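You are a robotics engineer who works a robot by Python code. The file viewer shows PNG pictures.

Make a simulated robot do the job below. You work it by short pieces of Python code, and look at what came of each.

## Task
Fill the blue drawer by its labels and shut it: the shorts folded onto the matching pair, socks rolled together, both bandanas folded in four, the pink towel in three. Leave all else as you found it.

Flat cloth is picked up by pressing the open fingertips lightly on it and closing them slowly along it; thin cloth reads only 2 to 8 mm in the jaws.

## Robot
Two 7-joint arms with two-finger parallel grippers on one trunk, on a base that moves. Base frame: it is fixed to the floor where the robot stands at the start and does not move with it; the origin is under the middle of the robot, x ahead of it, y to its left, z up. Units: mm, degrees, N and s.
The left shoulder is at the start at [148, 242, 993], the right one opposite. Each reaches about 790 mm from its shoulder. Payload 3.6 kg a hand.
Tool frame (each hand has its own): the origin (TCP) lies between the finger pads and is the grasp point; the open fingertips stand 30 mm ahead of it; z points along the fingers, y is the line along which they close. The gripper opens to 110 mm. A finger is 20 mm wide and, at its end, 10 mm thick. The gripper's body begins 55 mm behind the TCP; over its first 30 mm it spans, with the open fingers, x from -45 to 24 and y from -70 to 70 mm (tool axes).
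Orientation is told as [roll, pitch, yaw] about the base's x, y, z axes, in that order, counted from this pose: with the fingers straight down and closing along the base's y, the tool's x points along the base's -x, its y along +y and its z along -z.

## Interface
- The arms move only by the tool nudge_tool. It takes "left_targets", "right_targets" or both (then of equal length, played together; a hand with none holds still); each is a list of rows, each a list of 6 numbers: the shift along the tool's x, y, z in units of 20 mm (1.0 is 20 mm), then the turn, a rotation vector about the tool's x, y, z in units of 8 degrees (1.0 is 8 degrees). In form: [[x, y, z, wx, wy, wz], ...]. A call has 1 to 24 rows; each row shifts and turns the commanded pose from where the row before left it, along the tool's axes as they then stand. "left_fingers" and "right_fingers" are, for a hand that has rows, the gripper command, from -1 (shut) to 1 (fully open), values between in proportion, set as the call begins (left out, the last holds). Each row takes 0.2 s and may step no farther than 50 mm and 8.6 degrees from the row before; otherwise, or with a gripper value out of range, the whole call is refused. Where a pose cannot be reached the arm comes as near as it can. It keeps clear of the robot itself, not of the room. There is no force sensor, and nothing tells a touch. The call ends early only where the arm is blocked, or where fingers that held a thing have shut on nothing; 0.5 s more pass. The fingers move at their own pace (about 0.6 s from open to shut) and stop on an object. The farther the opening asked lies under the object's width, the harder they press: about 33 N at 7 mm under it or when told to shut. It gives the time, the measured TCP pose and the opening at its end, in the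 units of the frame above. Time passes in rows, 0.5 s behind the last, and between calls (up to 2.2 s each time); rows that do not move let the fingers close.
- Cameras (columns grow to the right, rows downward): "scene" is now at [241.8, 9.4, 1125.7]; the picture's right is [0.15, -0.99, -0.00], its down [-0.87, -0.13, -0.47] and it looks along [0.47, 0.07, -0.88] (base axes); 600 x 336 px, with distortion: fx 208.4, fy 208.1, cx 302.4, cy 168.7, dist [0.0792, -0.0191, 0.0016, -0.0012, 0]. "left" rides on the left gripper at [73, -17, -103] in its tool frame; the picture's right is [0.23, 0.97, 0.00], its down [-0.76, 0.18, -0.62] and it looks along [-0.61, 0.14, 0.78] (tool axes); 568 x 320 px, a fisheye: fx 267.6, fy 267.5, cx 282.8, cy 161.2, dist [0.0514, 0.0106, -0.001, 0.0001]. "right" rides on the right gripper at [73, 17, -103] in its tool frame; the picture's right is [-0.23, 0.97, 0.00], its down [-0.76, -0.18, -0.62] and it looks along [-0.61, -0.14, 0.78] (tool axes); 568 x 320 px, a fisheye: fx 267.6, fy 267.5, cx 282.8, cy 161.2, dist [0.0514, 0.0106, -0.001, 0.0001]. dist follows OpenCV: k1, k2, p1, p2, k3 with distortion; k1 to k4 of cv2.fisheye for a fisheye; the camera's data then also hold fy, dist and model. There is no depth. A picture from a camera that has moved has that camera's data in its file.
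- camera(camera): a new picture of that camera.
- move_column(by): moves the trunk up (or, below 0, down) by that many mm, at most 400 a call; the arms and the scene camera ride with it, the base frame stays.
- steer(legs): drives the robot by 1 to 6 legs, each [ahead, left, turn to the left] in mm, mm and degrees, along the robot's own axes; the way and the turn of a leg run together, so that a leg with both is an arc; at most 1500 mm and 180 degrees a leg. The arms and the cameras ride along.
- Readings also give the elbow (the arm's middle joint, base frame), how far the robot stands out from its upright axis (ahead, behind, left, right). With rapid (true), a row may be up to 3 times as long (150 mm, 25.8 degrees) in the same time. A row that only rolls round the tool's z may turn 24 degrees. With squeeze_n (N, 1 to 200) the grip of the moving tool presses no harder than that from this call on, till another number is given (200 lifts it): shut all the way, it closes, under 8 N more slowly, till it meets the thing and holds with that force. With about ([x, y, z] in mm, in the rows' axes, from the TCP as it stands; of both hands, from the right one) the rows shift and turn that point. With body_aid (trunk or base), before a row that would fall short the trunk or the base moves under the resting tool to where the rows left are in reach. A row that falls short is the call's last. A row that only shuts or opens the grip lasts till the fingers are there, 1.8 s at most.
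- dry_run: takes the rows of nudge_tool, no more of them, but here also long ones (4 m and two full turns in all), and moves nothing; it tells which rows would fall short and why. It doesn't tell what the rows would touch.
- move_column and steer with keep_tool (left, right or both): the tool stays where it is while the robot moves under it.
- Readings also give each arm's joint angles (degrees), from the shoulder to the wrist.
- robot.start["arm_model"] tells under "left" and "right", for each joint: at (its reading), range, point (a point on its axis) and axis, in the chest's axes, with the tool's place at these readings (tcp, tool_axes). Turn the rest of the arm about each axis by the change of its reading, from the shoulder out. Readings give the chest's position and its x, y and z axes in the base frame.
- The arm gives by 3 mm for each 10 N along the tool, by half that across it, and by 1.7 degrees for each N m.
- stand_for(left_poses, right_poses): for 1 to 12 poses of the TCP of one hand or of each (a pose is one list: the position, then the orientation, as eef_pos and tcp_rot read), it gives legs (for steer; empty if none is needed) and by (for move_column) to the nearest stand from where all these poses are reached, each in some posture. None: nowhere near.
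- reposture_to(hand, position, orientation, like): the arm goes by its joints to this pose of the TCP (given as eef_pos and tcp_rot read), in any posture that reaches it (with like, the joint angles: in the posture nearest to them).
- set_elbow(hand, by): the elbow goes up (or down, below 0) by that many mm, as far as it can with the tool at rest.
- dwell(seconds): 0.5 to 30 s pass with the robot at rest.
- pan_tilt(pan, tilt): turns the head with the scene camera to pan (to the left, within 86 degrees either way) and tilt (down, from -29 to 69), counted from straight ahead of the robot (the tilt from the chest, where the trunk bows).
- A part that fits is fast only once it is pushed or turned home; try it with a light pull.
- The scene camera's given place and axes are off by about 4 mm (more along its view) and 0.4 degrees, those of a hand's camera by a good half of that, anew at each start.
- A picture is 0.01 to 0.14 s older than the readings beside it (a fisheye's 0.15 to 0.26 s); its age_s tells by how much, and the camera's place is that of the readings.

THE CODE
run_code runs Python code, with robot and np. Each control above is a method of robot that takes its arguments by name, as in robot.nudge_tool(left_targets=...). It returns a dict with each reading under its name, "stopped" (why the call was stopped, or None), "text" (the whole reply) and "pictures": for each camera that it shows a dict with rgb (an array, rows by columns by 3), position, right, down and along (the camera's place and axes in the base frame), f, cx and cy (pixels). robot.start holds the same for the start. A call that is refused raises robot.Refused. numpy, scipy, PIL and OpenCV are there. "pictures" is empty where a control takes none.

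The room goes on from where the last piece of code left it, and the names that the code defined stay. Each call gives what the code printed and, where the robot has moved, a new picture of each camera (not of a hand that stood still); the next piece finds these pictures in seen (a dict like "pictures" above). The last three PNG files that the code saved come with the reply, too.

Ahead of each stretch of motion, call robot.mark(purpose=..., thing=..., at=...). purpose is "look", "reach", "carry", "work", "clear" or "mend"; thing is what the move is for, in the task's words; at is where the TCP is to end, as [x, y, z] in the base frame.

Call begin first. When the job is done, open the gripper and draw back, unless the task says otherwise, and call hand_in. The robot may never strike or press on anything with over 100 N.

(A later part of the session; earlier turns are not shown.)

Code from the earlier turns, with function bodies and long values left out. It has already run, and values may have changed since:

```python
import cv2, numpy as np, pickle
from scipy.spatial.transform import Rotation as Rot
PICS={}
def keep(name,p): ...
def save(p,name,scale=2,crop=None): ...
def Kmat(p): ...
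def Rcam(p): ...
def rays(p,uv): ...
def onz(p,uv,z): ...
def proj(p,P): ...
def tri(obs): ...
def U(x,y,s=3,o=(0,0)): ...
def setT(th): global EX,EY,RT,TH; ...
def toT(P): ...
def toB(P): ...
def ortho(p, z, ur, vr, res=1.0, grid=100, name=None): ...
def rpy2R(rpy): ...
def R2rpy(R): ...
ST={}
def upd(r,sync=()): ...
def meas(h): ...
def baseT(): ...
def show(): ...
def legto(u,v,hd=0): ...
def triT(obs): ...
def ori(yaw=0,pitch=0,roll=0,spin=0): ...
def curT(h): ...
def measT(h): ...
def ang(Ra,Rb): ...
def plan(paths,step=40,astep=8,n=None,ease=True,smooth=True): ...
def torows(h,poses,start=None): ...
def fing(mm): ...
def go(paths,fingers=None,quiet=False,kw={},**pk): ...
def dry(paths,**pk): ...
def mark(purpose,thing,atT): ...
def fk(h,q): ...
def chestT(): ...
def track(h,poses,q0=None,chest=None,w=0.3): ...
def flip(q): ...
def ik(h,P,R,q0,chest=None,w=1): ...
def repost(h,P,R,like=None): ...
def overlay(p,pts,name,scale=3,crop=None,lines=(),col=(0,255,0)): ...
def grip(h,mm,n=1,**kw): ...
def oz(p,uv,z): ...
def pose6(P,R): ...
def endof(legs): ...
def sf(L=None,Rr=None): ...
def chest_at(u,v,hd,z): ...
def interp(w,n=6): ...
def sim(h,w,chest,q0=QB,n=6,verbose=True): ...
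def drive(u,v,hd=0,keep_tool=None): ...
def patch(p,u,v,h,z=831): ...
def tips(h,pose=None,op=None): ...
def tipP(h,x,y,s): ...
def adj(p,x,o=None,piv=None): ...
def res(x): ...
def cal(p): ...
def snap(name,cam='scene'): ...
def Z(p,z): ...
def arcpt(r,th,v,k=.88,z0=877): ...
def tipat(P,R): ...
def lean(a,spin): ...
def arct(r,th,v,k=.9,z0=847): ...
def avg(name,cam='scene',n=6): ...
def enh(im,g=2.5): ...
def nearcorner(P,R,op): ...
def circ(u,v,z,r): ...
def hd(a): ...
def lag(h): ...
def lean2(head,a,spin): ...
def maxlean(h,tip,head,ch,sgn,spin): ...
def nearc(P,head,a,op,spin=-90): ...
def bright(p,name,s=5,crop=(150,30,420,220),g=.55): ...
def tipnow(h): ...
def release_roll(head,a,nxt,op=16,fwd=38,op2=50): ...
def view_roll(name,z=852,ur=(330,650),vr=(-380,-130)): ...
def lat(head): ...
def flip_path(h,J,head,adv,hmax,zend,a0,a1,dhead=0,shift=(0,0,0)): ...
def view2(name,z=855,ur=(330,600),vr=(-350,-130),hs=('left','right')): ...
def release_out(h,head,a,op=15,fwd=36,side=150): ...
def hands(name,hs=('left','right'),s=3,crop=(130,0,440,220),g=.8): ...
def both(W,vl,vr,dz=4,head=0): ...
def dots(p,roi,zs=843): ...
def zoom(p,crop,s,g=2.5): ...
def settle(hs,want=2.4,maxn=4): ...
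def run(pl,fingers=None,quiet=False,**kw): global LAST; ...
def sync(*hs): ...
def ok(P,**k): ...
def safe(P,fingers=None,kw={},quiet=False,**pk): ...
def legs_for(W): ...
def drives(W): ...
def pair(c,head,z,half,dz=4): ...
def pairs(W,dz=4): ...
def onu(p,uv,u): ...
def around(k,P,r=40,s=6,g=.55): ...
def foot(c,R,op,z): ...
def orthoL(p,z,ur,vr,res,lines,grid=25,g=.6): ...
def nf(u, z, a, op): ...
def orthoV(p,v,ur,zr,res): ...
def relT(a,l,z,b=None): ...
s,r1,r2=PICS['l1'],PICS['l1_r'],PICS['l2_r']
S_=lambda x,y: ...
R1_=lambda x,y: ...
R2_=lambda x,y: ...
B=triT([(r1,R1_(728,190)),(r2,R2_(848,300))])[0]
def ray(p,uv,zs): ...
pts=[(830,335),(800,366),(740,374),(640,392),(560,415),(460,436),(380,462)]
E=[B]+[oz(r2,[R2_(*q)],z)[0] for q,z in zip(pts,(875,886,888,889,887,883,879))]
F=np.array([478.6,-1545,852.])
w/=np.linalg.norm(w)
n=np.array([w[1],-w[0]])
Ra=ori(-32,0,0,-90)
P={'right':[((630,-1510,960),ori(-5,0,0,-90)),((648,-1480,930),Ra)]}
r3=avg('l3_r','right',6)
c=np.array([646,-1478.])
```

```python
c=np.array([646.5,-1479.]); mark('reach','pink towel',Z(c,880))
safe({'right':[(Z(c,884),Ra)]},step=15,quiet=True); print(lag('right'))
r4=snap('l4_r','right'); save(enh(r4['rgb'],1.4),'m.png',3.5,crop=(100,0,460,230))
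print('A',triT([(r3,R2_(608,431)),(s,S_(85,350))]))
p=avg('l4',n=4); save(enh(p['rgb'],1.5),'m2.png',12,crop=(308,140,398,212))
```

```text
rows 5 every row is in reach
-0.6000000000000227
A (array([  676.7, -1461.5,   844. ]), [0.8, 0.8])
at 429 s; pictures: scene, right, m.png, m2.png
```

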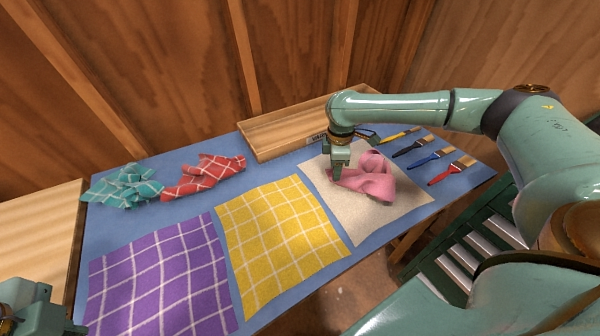

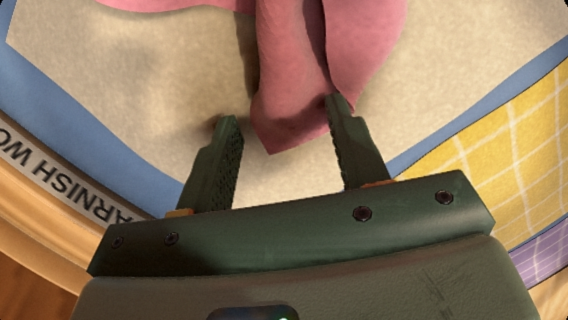

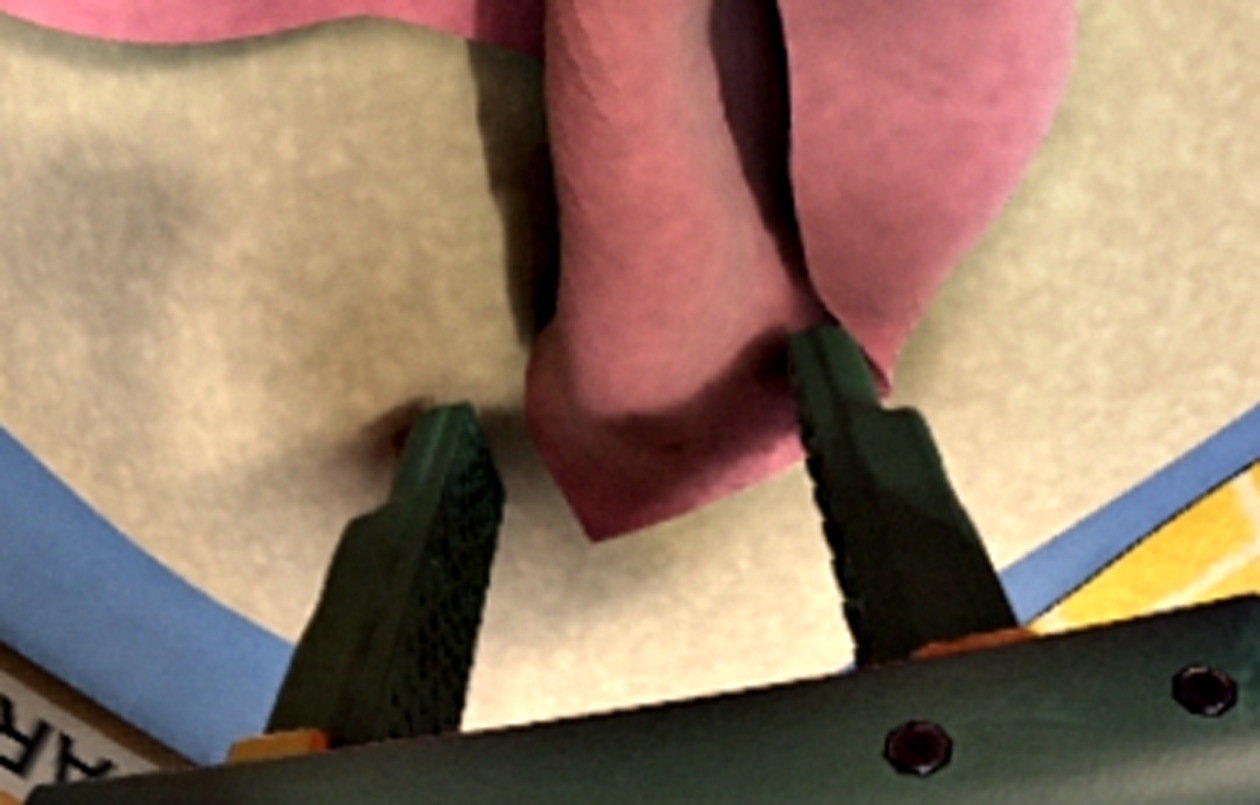

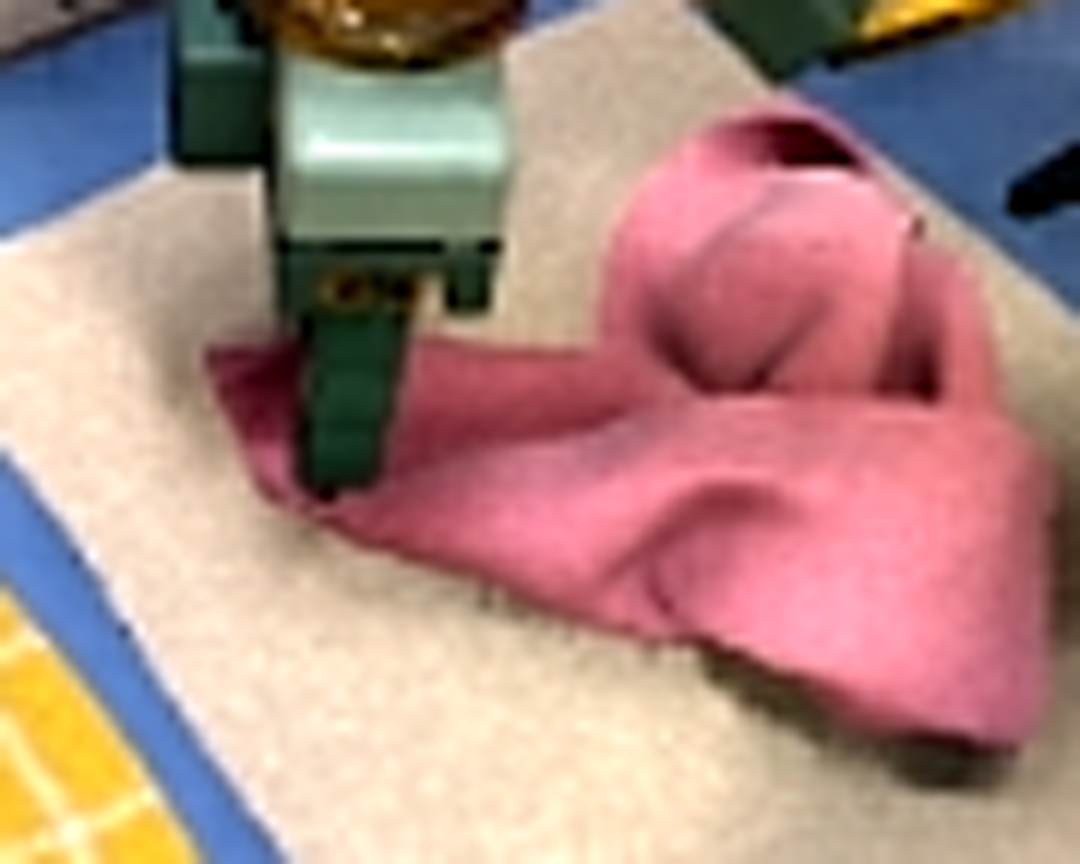

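```python
for z in (880,877.5,875.5,873.5):
    run({'right':[(Z(c,z),Ra)]},quiet=True); g=lag('right'); print(z,round(g,1))
    if g>0.4: break
r4=snap('l5a_r','right')
mark('work','pink towel',Z(c,z))
grip('right',0,squeeze_n=15)
r5=snap('l5_r','right'); save(np.concatenate([enh(x['rgb'],1.3)[:200,120:440] for x in (r4,r5)],0),'m.png',3)
p=avg('l5',n=4); save(enh(p['rgb'],1.5),'m2.png',10,crop=(298,135,408,222))
```

```text
880 0.1
877.5 1.0
t 433.0 stopped None baseT [  170.2 -1140.7    -0.2] chestT [  227. -1142.  1180.] bow 8.9 trunk [-293.0, 470.0] out [540.0, 310.0, 560.0, 570.0]
  left T [ 497.3 -928.   975.4] cmd-meas [ 0.1 -0.3  0. ] z [ 0.  0. -1.] y [1.   0.01 0.  ] open 30.2 elb [ 427. -654. 1105.] q [  73.   57.  -65.  142.  130. -129.   38.]
  right T [  646.4 -1478.4   878.6] cmd-meas [ 0.1 -0.6 -1.1] z [-0.  0. -1.] y [-0.85  0.53  0.  ] open 5.4 elb [  414. -1642.  1122.] q [ 80.  61. -85. 101. 108. -96.  12.]
at 433 s; pictures: scene, right, m.png, m2.png
```

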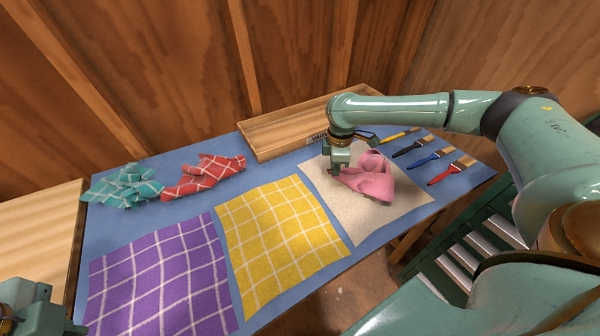

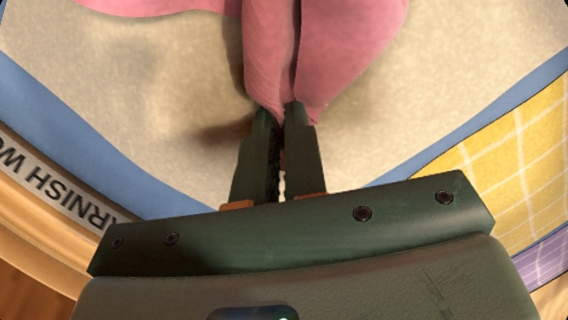

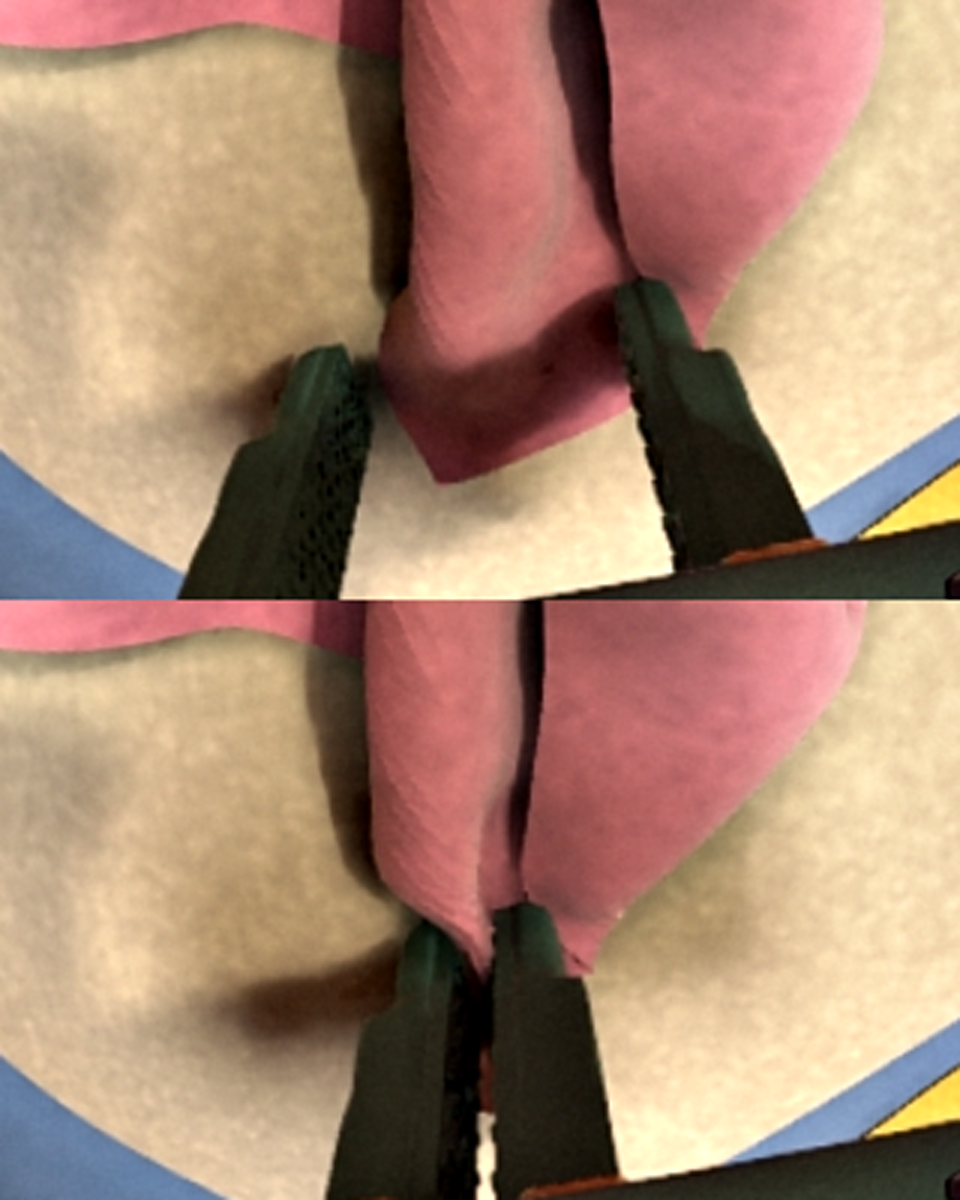

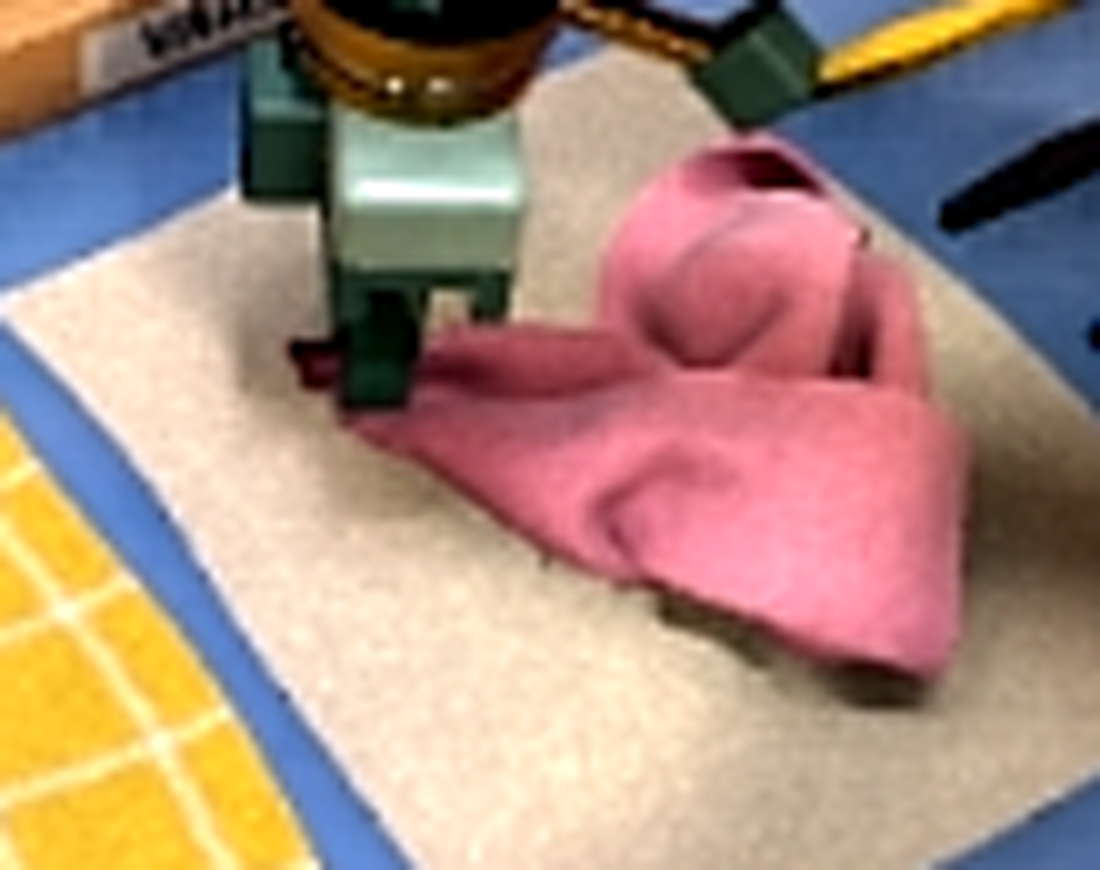

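```python
mark('carry','pink towel',(590,-1470,1270))
safe({'right':[(Z(c+[-2,0],930),Ra),((625,-1485,1020),Ra),((600,-1490,1110),Ra)]},{'right':0},kw={'squeeze_n':30},step=22)
p=avg('l6',n=3); save(p,'m.png',4,crop=(250,30,470,260))
```

```text
rows 12 every row is in reach
t 435.8 stopped None baseT [  170.2 -1140.7    -0.2] chestT [  227. -1142.  1180.] bow 8.9 trunk [-293.0, 470.0] out [490.0, 310.0, 560.0, 590.0]
  left T [ 497.8 -928.3  975.3] cmd-meas [-0.3  0.   0.1] z [ 0.  0. -1.] y [1.   0.01 0.  ] open 30.2 elb [ 427. -654. 1105.] q [  73.   57.  -65.  142.  130. -129.   38.]
  right T [  600.1 -1489.8  1110.2] cmd-meas [-0.1 -0.2 -0.2] z [-0. -0. -1.] y [-0.85  0.53  0.  ] open 5.4 elb [  383. -1662.  1217.] q [ 114.   68.  -85.  111.  152. -134.   36.]
at 436 s; pictures: scene, right, m.png
```

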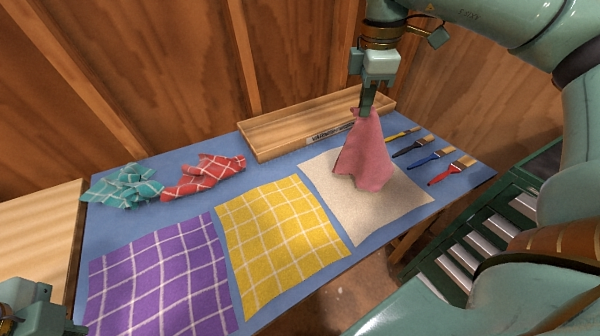

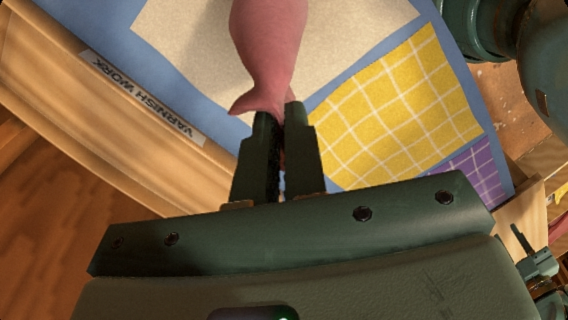

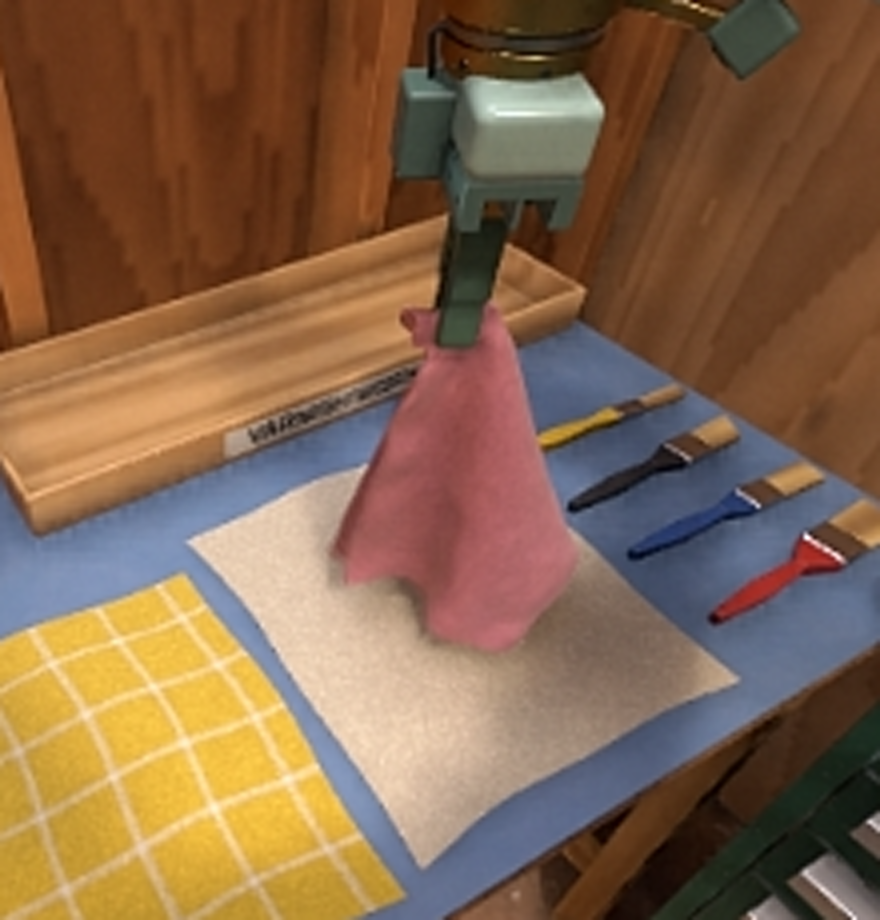

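```python
upd(robot.move_column(by=150),('left','right')); show()
p=avg('l7',n=3); save(p,'m.png',4,crop=(230,40,470,300))
r=snap('l7_l','left'); save(r,'m2.png',2)
```

```text
t 440.1 stopped None baseT [  170.2 -1140.7    -0.2] chestT [  190. -1142.  1329.] bow 2.9 trunk [-443.0, 320.0] out [490.0, 310.0, 550.0, 570.0]
  left T [ 498.2 -928.3 1124.6] cmd-meas [0. 0. 0.] z [ 0.  0. -1.] y [1.   0.01 0.  ] open 30.2 elb [ 403. -654. 1309.] q [  87.   57.  -86.  134.  123. -112.   24.]
  right T [  600.3 -1489.8  1258.5] cmd-meas [0. 0. 0.] z [ 0. -0. -1.] y [-0.85  0.53 -0.  ] open 5.4 elb [  368. -1649.  1379.] q [ 110.   63.  -90.  102.  148. -129.   29.]
at 441 s; pictures: scene, right, left, m.png, m2.png
```

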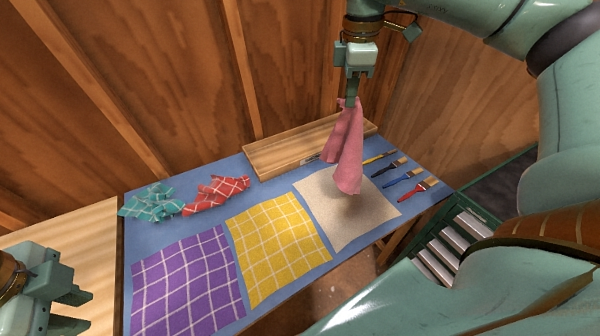

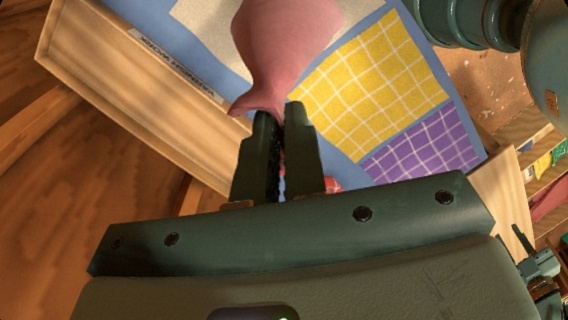

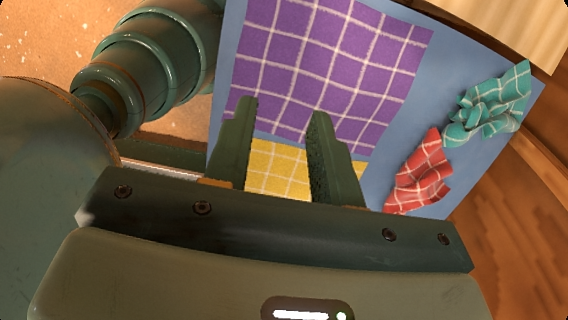

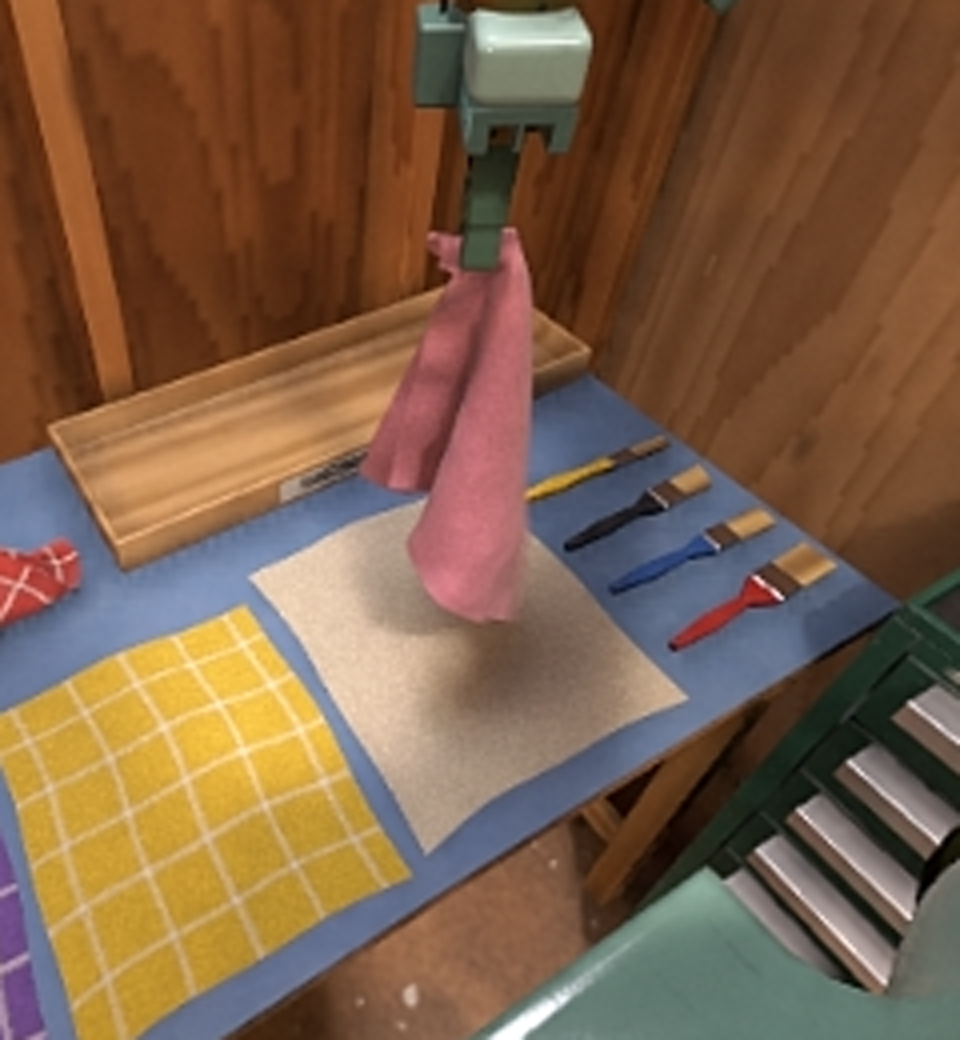

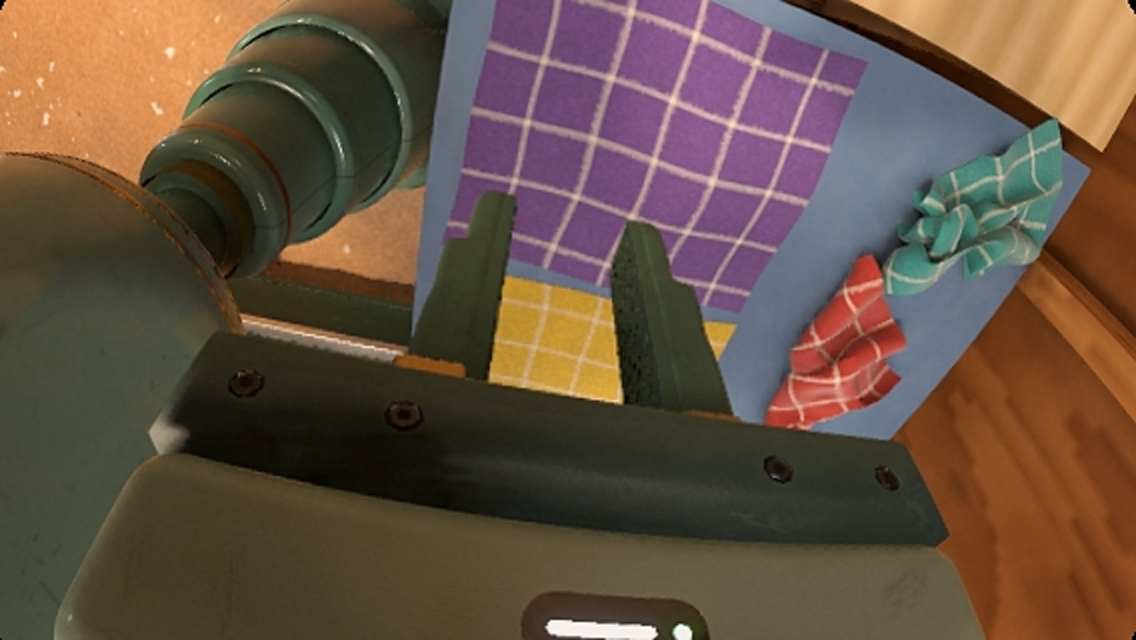

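```python
def closest_vert(p,uv,xy):
    a=oz(p,[uv],0.)[0]; c0=toT(np.array(p['position'])); d=a-c0; t=((np.array(xy)-c0[:2])@d[:2])/(d[:2]@d[:2]); return (c0+t*d).round(0)
print(closest_vert(PICS['l7'],U(492,620,4,(230,40)),(600,-1490)),closest_vert(PICS['l7'],U(362,472,4,(230,40)),(600,-1490)))
HP={'l7':measT('right')}
mark('carry','pink towel',relT(430,-110,1258,(75,-940,90)))
safe({'right':[(relT(435,-230,1260),ori(-16,0,0,-90)),(relT(430,-110,1260),ori(0,0,0,-90))]},step=25,astep=5,quiet=True)
drives([(60,-1085,90),(70,-945,90)])
upd(robot.pan_tilt(pan=0,tilt=48),('left','right'))
p=avg('l8',n=4); HP['l8']=measT('right'); save(p,'m.png',4,crop=(200,40,460,300))
```

```text
[  549. -1530.   902.] [  633. -1444.  1049.]
rows 11 every row is in reach
t 450.2 stopped None baseT [  70.8 -948.8   89.6] chestT [  72. -927. 1329.] bow 2.9 trunk [-443.0, 320.0] out [490.0, 320.0, 550.0, 430.0]
  left T [-141.1 -618.4 1125.6] cmd-meas [0. 0. 0.] z [-0.  0. -1.] y [-0.  1.  0.] open 30.2 elb [-416. -712. 1310.] q [  87.   57.  -86.  134.  123. -112.   24.]
  right T [ 183.  -518.3 1261.7] cmd-meas [0. 0. 0.] z [-0.  0. -1.] y [-0.01 -1.    0.  ] open 5.0 elb [ 444. -633. 1403.] q [ 108.   30.  -86.  100.  147. -122.   24.]
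at 452 s; pictures: scene, right, left, m.png
```

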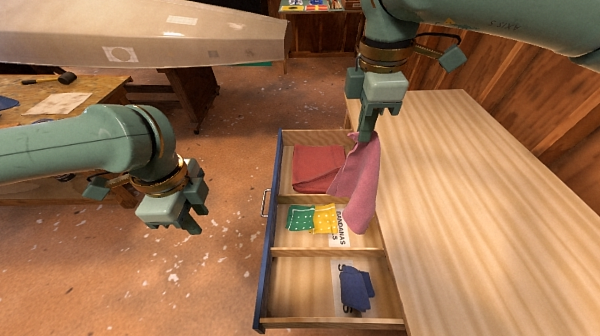

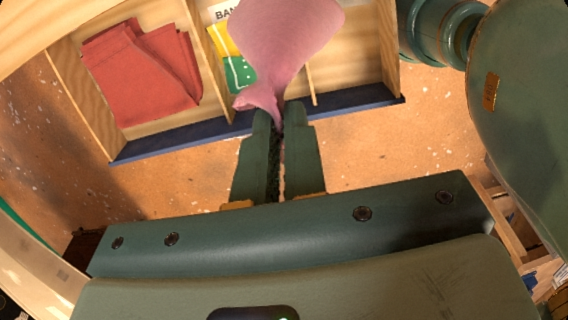

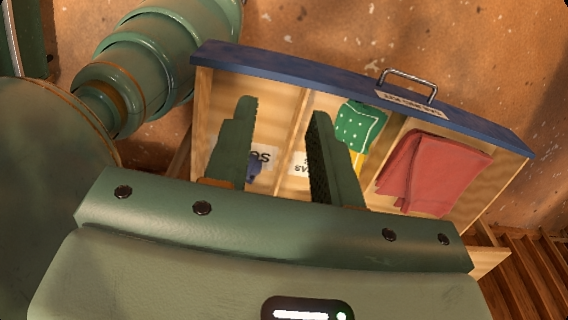

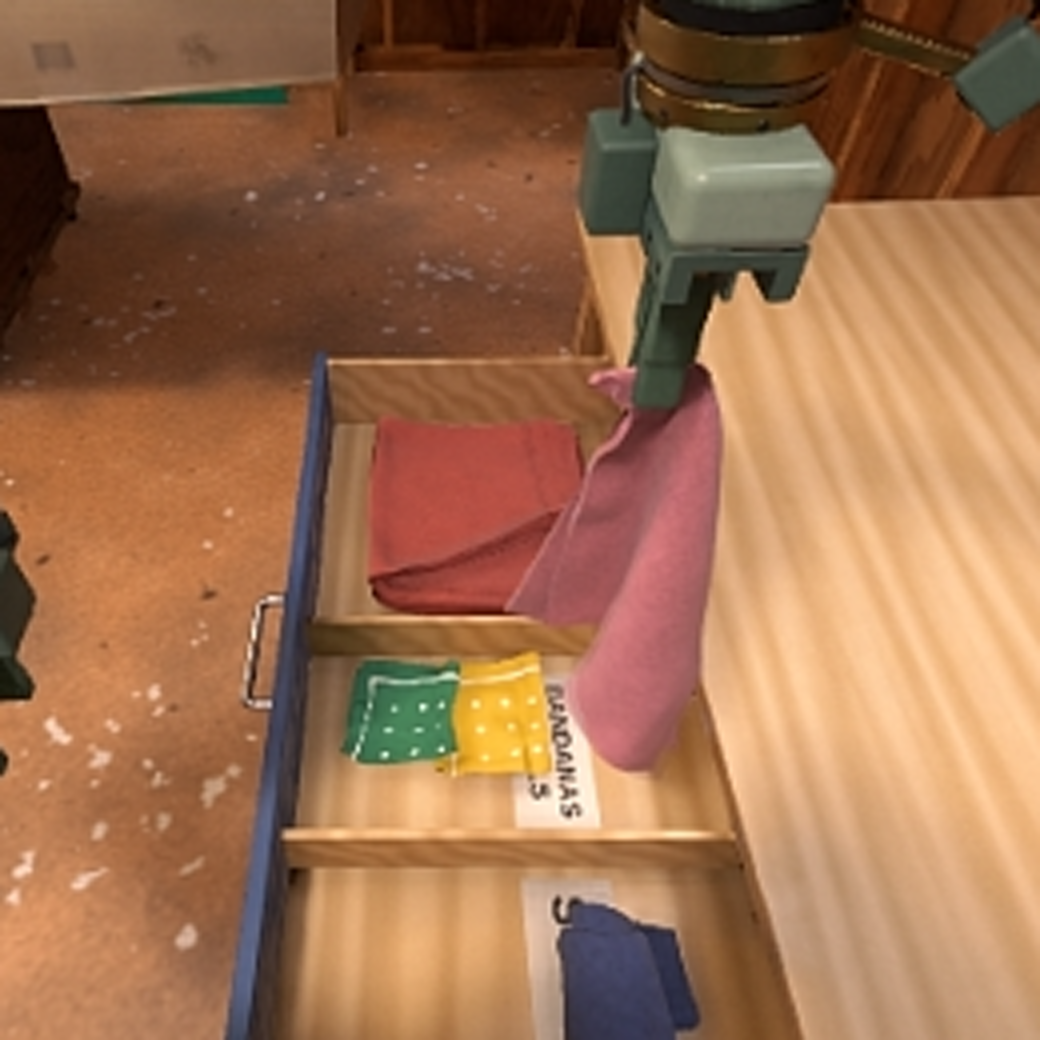

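```python
def onsphere(p,uv,c,r):
    c0=toT(np.array(p['position'])); d=oz(p,[uv],0.)[0]-c0; d/=np.linalg.norm(d); b=(c-c0)@d; q=b*b-(c-c0)@(c-c0)+r*r
    return (c0+(b+np.sqrt(max(q,0)))*d).round(0)
tip=measT('right')[0]+[0,0,-33]
for r_ in (200,215,230,245): print(r_,onsphere(PICS['l8'],U(505,612,4,(200,40)),tip,r_),onsphere(PICS['l8'],U(552,622,4,(200,40)),tip,r_))
def trih(obs):  # triangulate in the right hand's frame
    A_=np.zeros((3,3)); b_=np.zeros(3); rays=[]
    for k,uv in obs:
        p=PICS[k]; P_,R_=HP[k]; c0=toT(np.array(p['position'])); d=oz(p,[uv],c0[2]-500)[0]-c0; d/=np.linalg.norm(d)
        c0=R_.T@(c0-P_); d=R_.T@d; M=np.eye(3)-np.outer(d,d); A_+=M; b_+=M@c0; rays.append((c0,d))
    X=np.linalg.solve(A_,b_); P_,R_=measT('right'); return (P_+R_@X).round(0),[round(float(np.linalg.norm(np.cross(X-c,d))),1) for c,d in rays],round(float(np.degrees(np.arccos(rays[0][1]@rays[1][1]))),1)
print(trih([('l7',U(360,472,4,(230,40))),('l8',U(505,612,4,(200,40)))]))
def side(h,tilt,head=90):   # RL/RR at this heading, fingers tilted toward the other hand
    s_=1 if h=='left' else -1
    return Rot.from_rotvec(np.radians(-s_*tilt)*hd(head)).as_matrix()@ori(head,0,0,90*s_)
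print(side('left',70).round(2))
o=sim('left',[curT('left'),((-90,-540,1090),side('left',35)),((-20,-500,1060),side('left',70)),((95,-500,1025),side('left',70)),((20,-500,1150),side('left',35)),((-30,-510,1250),side('left',0))],chestT(),q0=ST['left_joint angles'])
```

```text
200 [ 129. -507. 1036.] [ 160. -511. 1030.]
215 [ 131. -496. 1021.] [ 163. -500. 1015.]
230 [ 133. -486. 1006.] [ 166. -490. 1001.]
245 [ 135. -475.  992.] [ 169. -481.  986.]
(array([ 124., -532., 1070.]), [0.6, 0.6], 9.9)
[[-0.34  0.    0.94]
 [-0.    1.   -0.  ]
 [-0.94 -0.   -0.34]]
    left [  93.   57.  -93.  134.  122. -107.   21.] err 0.0 0.0 elb [-416. -711. 1326.]
    left [ 68.  58. -75. 114. 118. -72. -21.] err 0.0 0.0 elb [-418. -729. 1256.]
    left [ 41.  42. -53.  93. 136. -63. -58.] err 0.0 0.0 elb [-362. -738. 1145.]
    left [ 37.  23. -50.  86. 117. -60. -52.] err 0.0 0.0 elb [-269. -723. 1094.]
    left [ 70.  35. -64. 104. 116. -88.  -1.] err 0.0 0.0 elb [-326. -650. 1235.]
    left [ 107.   28.  -88.   99.  144. -119.   22.] err 0.0 0.0 elb [-292. -627. 1401.]
at 452 s; pictures: none, as the robot has not moved
```

```python
mark('reach','pink towel',(130,-510,1045))
safe({'left':[((-80,-545,1100),side('left',35)),((20,-512,1078),side('left',70))]},{'left':60})
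l=avg('l9_l','left',3); save(enh(l['rgb'],1.3),'m.png',2.4)
p=avg('l9',n=4); save(p,'m2.png',6,crop=(260,100,420,260))
```

```text
rows 10 every row is in reach
t 454.8 stopped None baseT [  70.8 -948.8   89.6] chestT [  71. -926. 1329.] bow 2.9 trunk [-443.0, 320.0] out [490.0, 320.0, 500.0, 430.0]
  left T [  19.8 -512.1 1078.3] cmd-meas [ 0.2  0.1 -0.3] z [ 0.94  0.   -0.34] y [-0.  1.  0.] open 60.5 elb [-353. -728. 1147.] q [ 44.  40. -56.  99. 130. -56. -52.]
  right T [ 182.7 -517.5 1261.4] cmd-meas [ 0.1  0.1 -0.1] z [-0. -0. -1.] y [-0.01 -1.    0.  ] open 5.0 elb [ 444. -633. 1403.] q [ 108.   30.  -86.  100.  147. -122.   24.]
at 455 s; pictures: scene, left, m.png, m2.png
```

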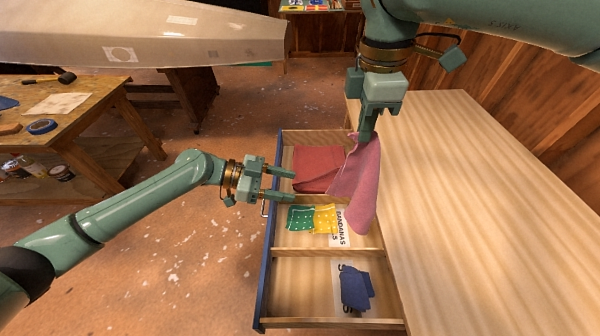

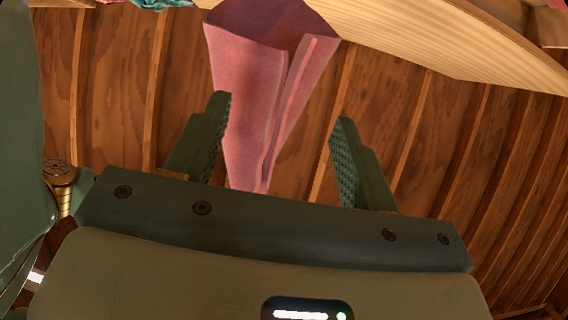

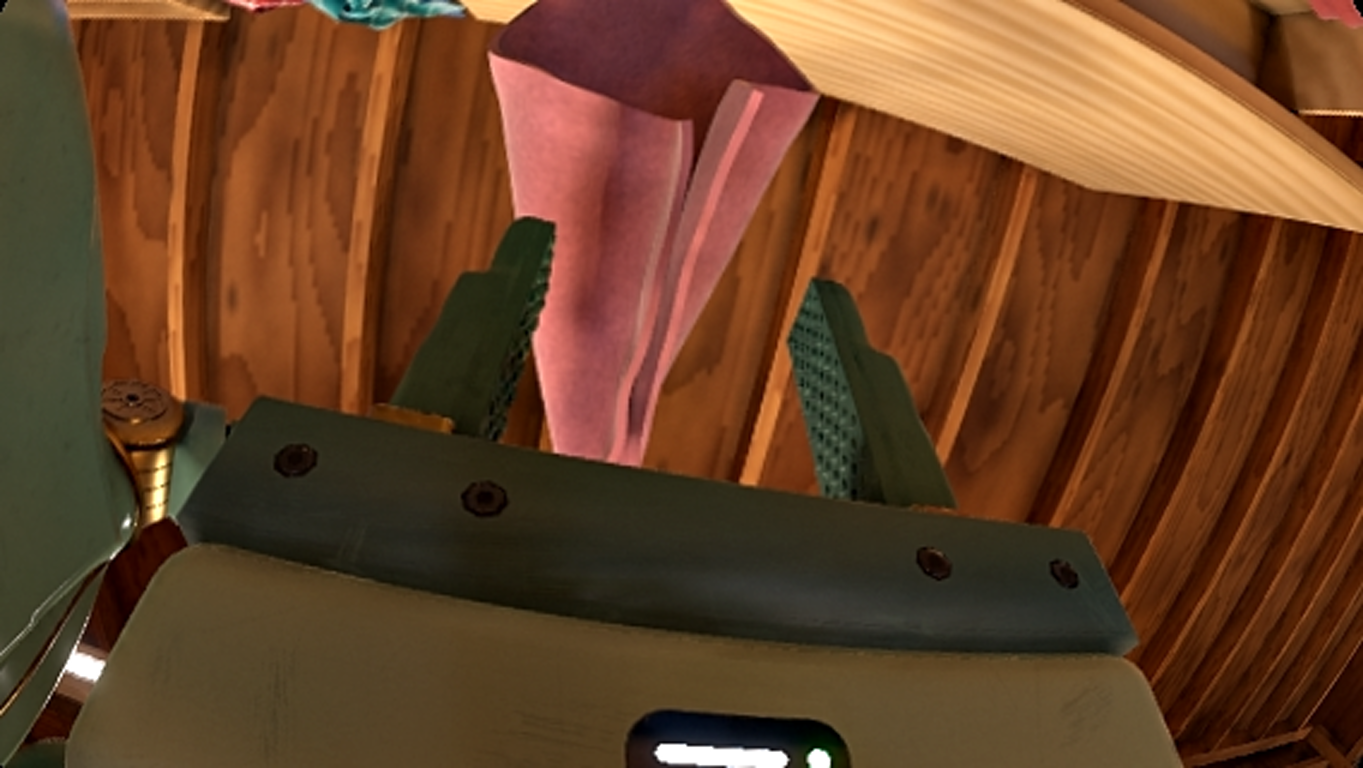

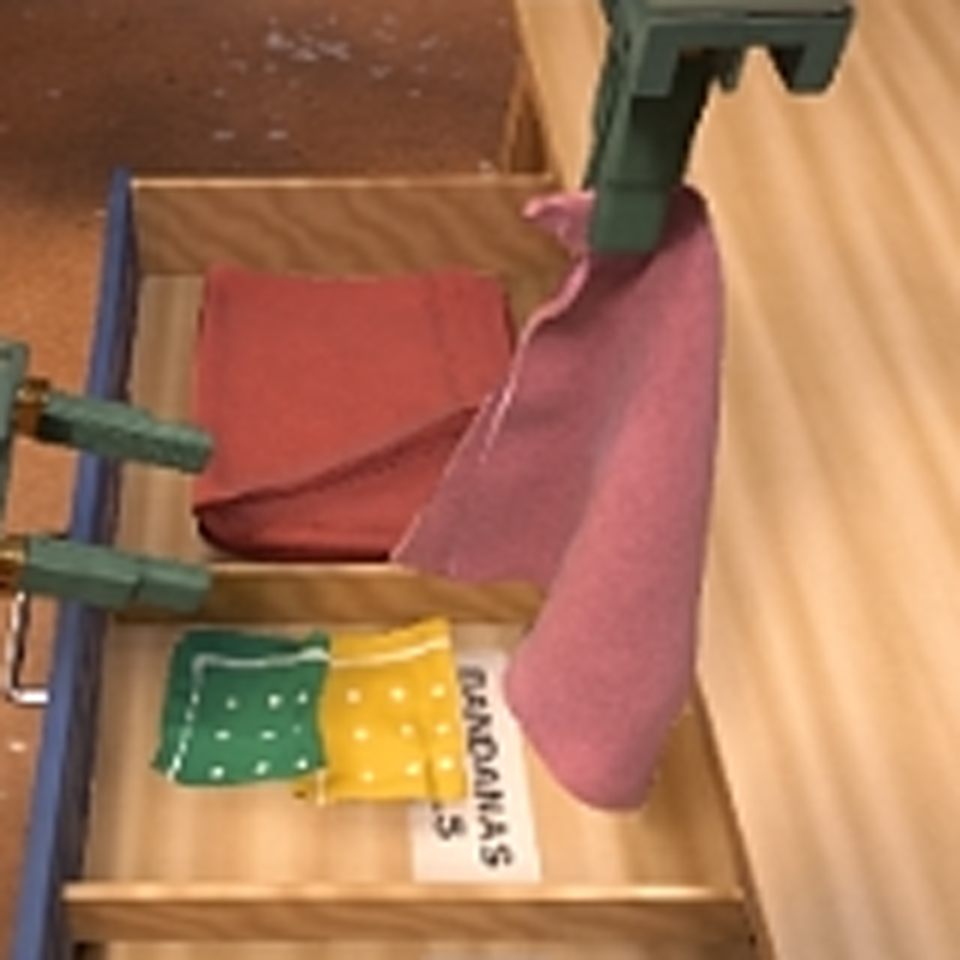

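```python
s9=PICS['l9']; l9=PICS['l9_l']
for nm,q in [('near',(682,121)),('far',(757,90))]:
    print(nm,triT([(s9,U(390,560,6,(260,100))),(l9,U(*q,2.4))]))
def epi(p,uv,ds):
    c0=toT(np.array(p['position'])); d=oz(p,[uv],c0[2]-100)[0]-c0
    if d@(RT.T@np.array(p['along']))<0: d=-d
    d/=np.linalg.norm(d); return [c0+t*d for t in ds]
def rayT(p,uv,ds):
    # numeric inverse projection
    from scipy.optimize import least_squares
    c0=np.array(p['position']); Rm=np.array([p['right'],p['down'],p['along']])
    f=lambda x: proj(p,np.array([c0+100*(np.array([x[0],x[1],1.])@Rm)]))[0]-np.array(uv)
    x=least_squares(f,[0,0]).x; d=np.array([x[0],x[1],1.])@Rm; d/=np.linalg.norm(d)
    return [toT(c0+t*d) for t in ds]
ds=np.arange(190,300,20)
Ls=[rayT(l9,U(*q,2.4),ds) for q in [(682,121),(757,90),(660,250),(698,210)]]
overlay(s9,np.concatenate(Ls),'m.png',12,(310,140,390,220))
for L in Ls: print(np.round(L).tolist())
save(enh(l9['rgb'],1.8),'m2.png',7,crop=(230,10,370,170))
```

```text
near (array([ 126.4, -509.5, 1026.1]), [6.9, 6.9])
far (array([ 129.3, -489.5, 1006.1]), [2.3, 2.3])
[[86.0, -518.0, 1026.0], [106.0, -516.0, 1024.0], [126.0, -515.0, 1022.0], [146.0, -514.0, 1020.0], [165.0, -513.0, 1018.0], [185.0, -511.0, 1017.0]]
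[[82.0, -499.0, 1013.0], [102.0, -496.0, 1009.0], [121.0, -493.0, 1006.0], [141.0, -490.0, 1003.0], [160.0, -486.0, 1000.0], [180.0, -483.0, 996.0]]
[[86.0, -516.0, 1064.0], [105.0, -514.0, 1066.0], [125.0, -513.0, 1068.0], [145.0, -512.0, 1070.0], [165.0, -510.0, 1072.0], [185.0, -509.0, 1075.0]]
[[86.0, -508.0, 1050.0], [106.0, -505.0, 1051.0], [126.0, -503.0, 1051.0], [145.0, -501.0, 1052.0], [165.0, -498.0, 1053.0], [185.0, -496.0, 1054.0]]
at 455 s; pictures: m.png, m2.png
```

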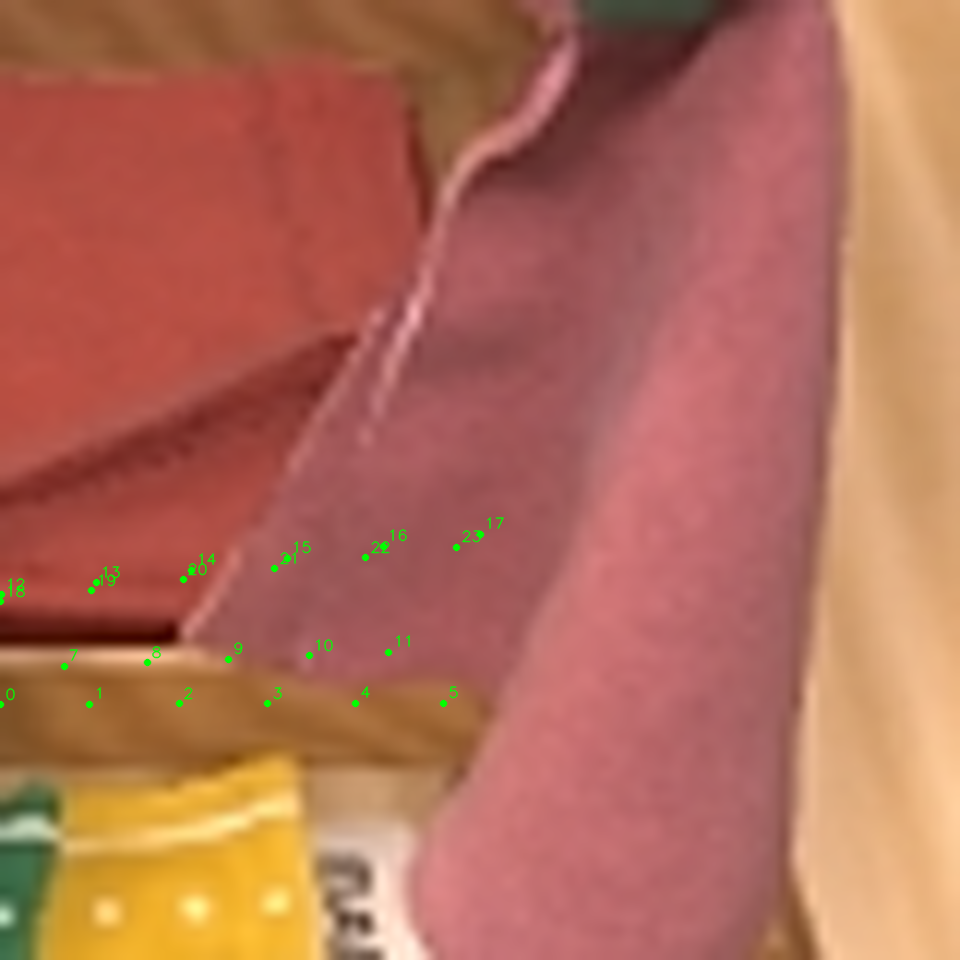

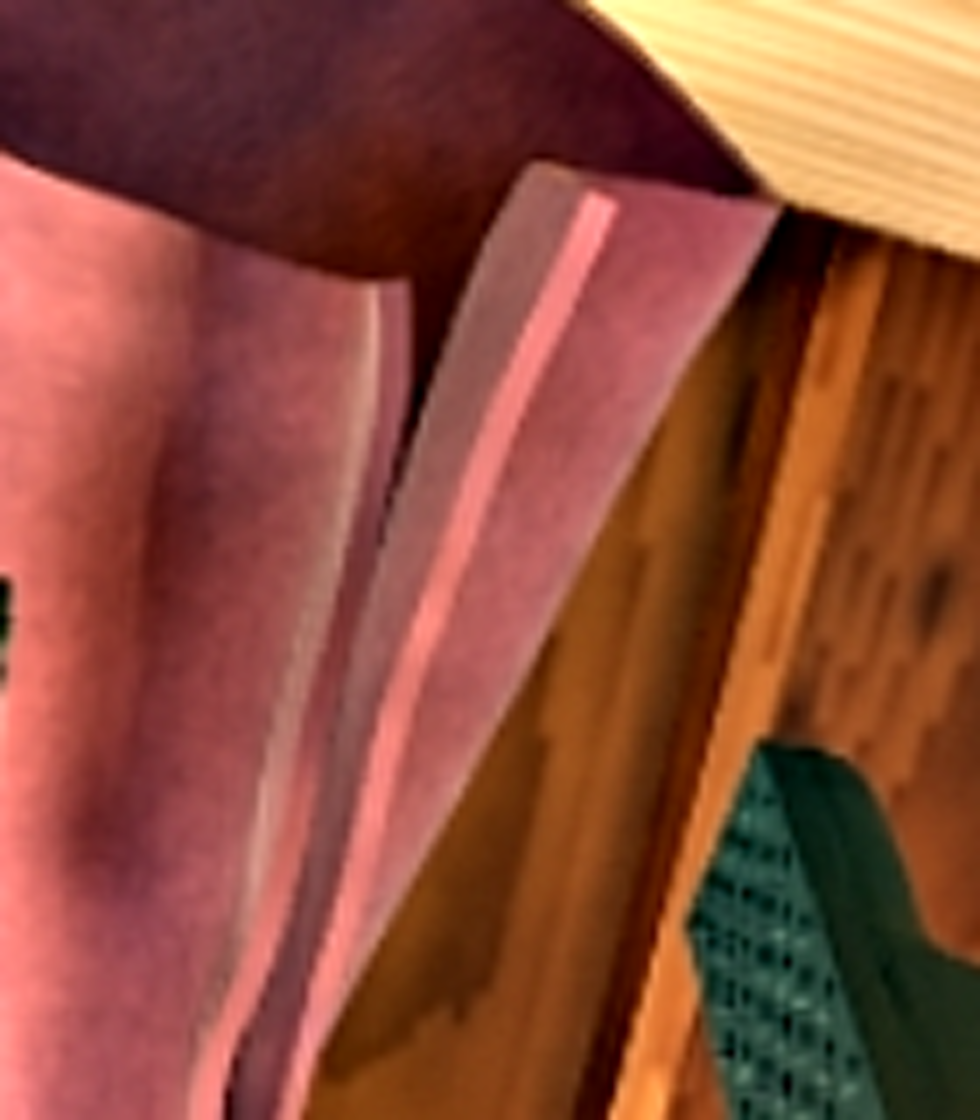

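```python
D=np.array(rayT(l9,U(757,91,2.4),[238])[0]); h1=np.array(rayT(l9,U(698,210,2.4),[242])[0])
hem=(h1-D)/np.linalg.norm(h1-D)
for q in rayT(l9,U(535,163,7,(230,10)),[255,265,275,285,295]):
    e=q-D; print(q.round(),np.linalg.norm(e).round(),(e/np.linalg.norm(e)).round(2),round(float(hem@e/np.linalg.norm(e)),2))
print(D.round(1),hem.round(2))
zt=np.array([.96,-.05,-.27]); zt/=np.linalg.norm(zt); xt=-(hem-(hem@zt)*zt); xt/=np.linalg.norm(xt); RD=np.c_[xt,np.cross(zt,xt),zt]; print(RD.round(2))
GD=D+15*hem
safe({'left':[(GD-52*zt+2*RD[:,1],RD)]},{'left':32},step=25)
l=avg('l10_l','left',2); overlay(l,[D,D+30*hem,GD,GD+25*zt],'m.png',4,(170,0,400,200))
p=avg('l10',n=4); save(p,'m2.png',10,crop=(290,140,390,230))
```

```text
[ 146. -498. 1000.] 19.0 [ 0.91 -0.32 -0.27] -0.03
[ 156. -496.  998.] 29.0 [ 0.96 -0.17 -0.24] -0.03
[ 166. -495.  997.] 38.0 [ 0.97 -0.1  -0.22] -0.03
[ 176. -494.  995.] 48.0 [ 0.98 -0.05 -0.21] -0.02
[ 185. -493.  993.] 58.0 [ 0.98 -0.02 -0.21] -0.02
[ 128.9 -491.4 1005.1] [ 0.18 -0.21  0.96]
[[-0.25  0.1   0.96]
 [ 0.21  0.98 -0.05]
 [-0.94  0.19 -0.27]]
rows 5 every row is in reach
t 456.7 stopped None baseT [  70.8 -948.8   89.6] chestT [  71. -926. 1329.] bow 2.9 trunk [-443.0, 320.0] out [520.0, 320.0, 430.0, 430.0]
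  left T [  82.3 -490.5 1033.8] cmd-meas [-0.6  0.6  0.2] z [ 0.96 -0.05 -0.27] y [0.1  0.98 0.19] open 32.4 elb [-276. -711. 1107.] q [ 41.  24. -53.  81. 131. -62. -73.]
  right T [ 182.8 -517.5 1261.3] cmd-meas [0. 0. 0.] z [-0. -0. -1.] y [-0.01 -1.    0.  ] open 5.0 elb [ 444. -633. 1403.] q [ 108.   30.  -86.  100.  147. -122.   24.]
at 457 s; pictures: scene, left, m.png, m2.png
```

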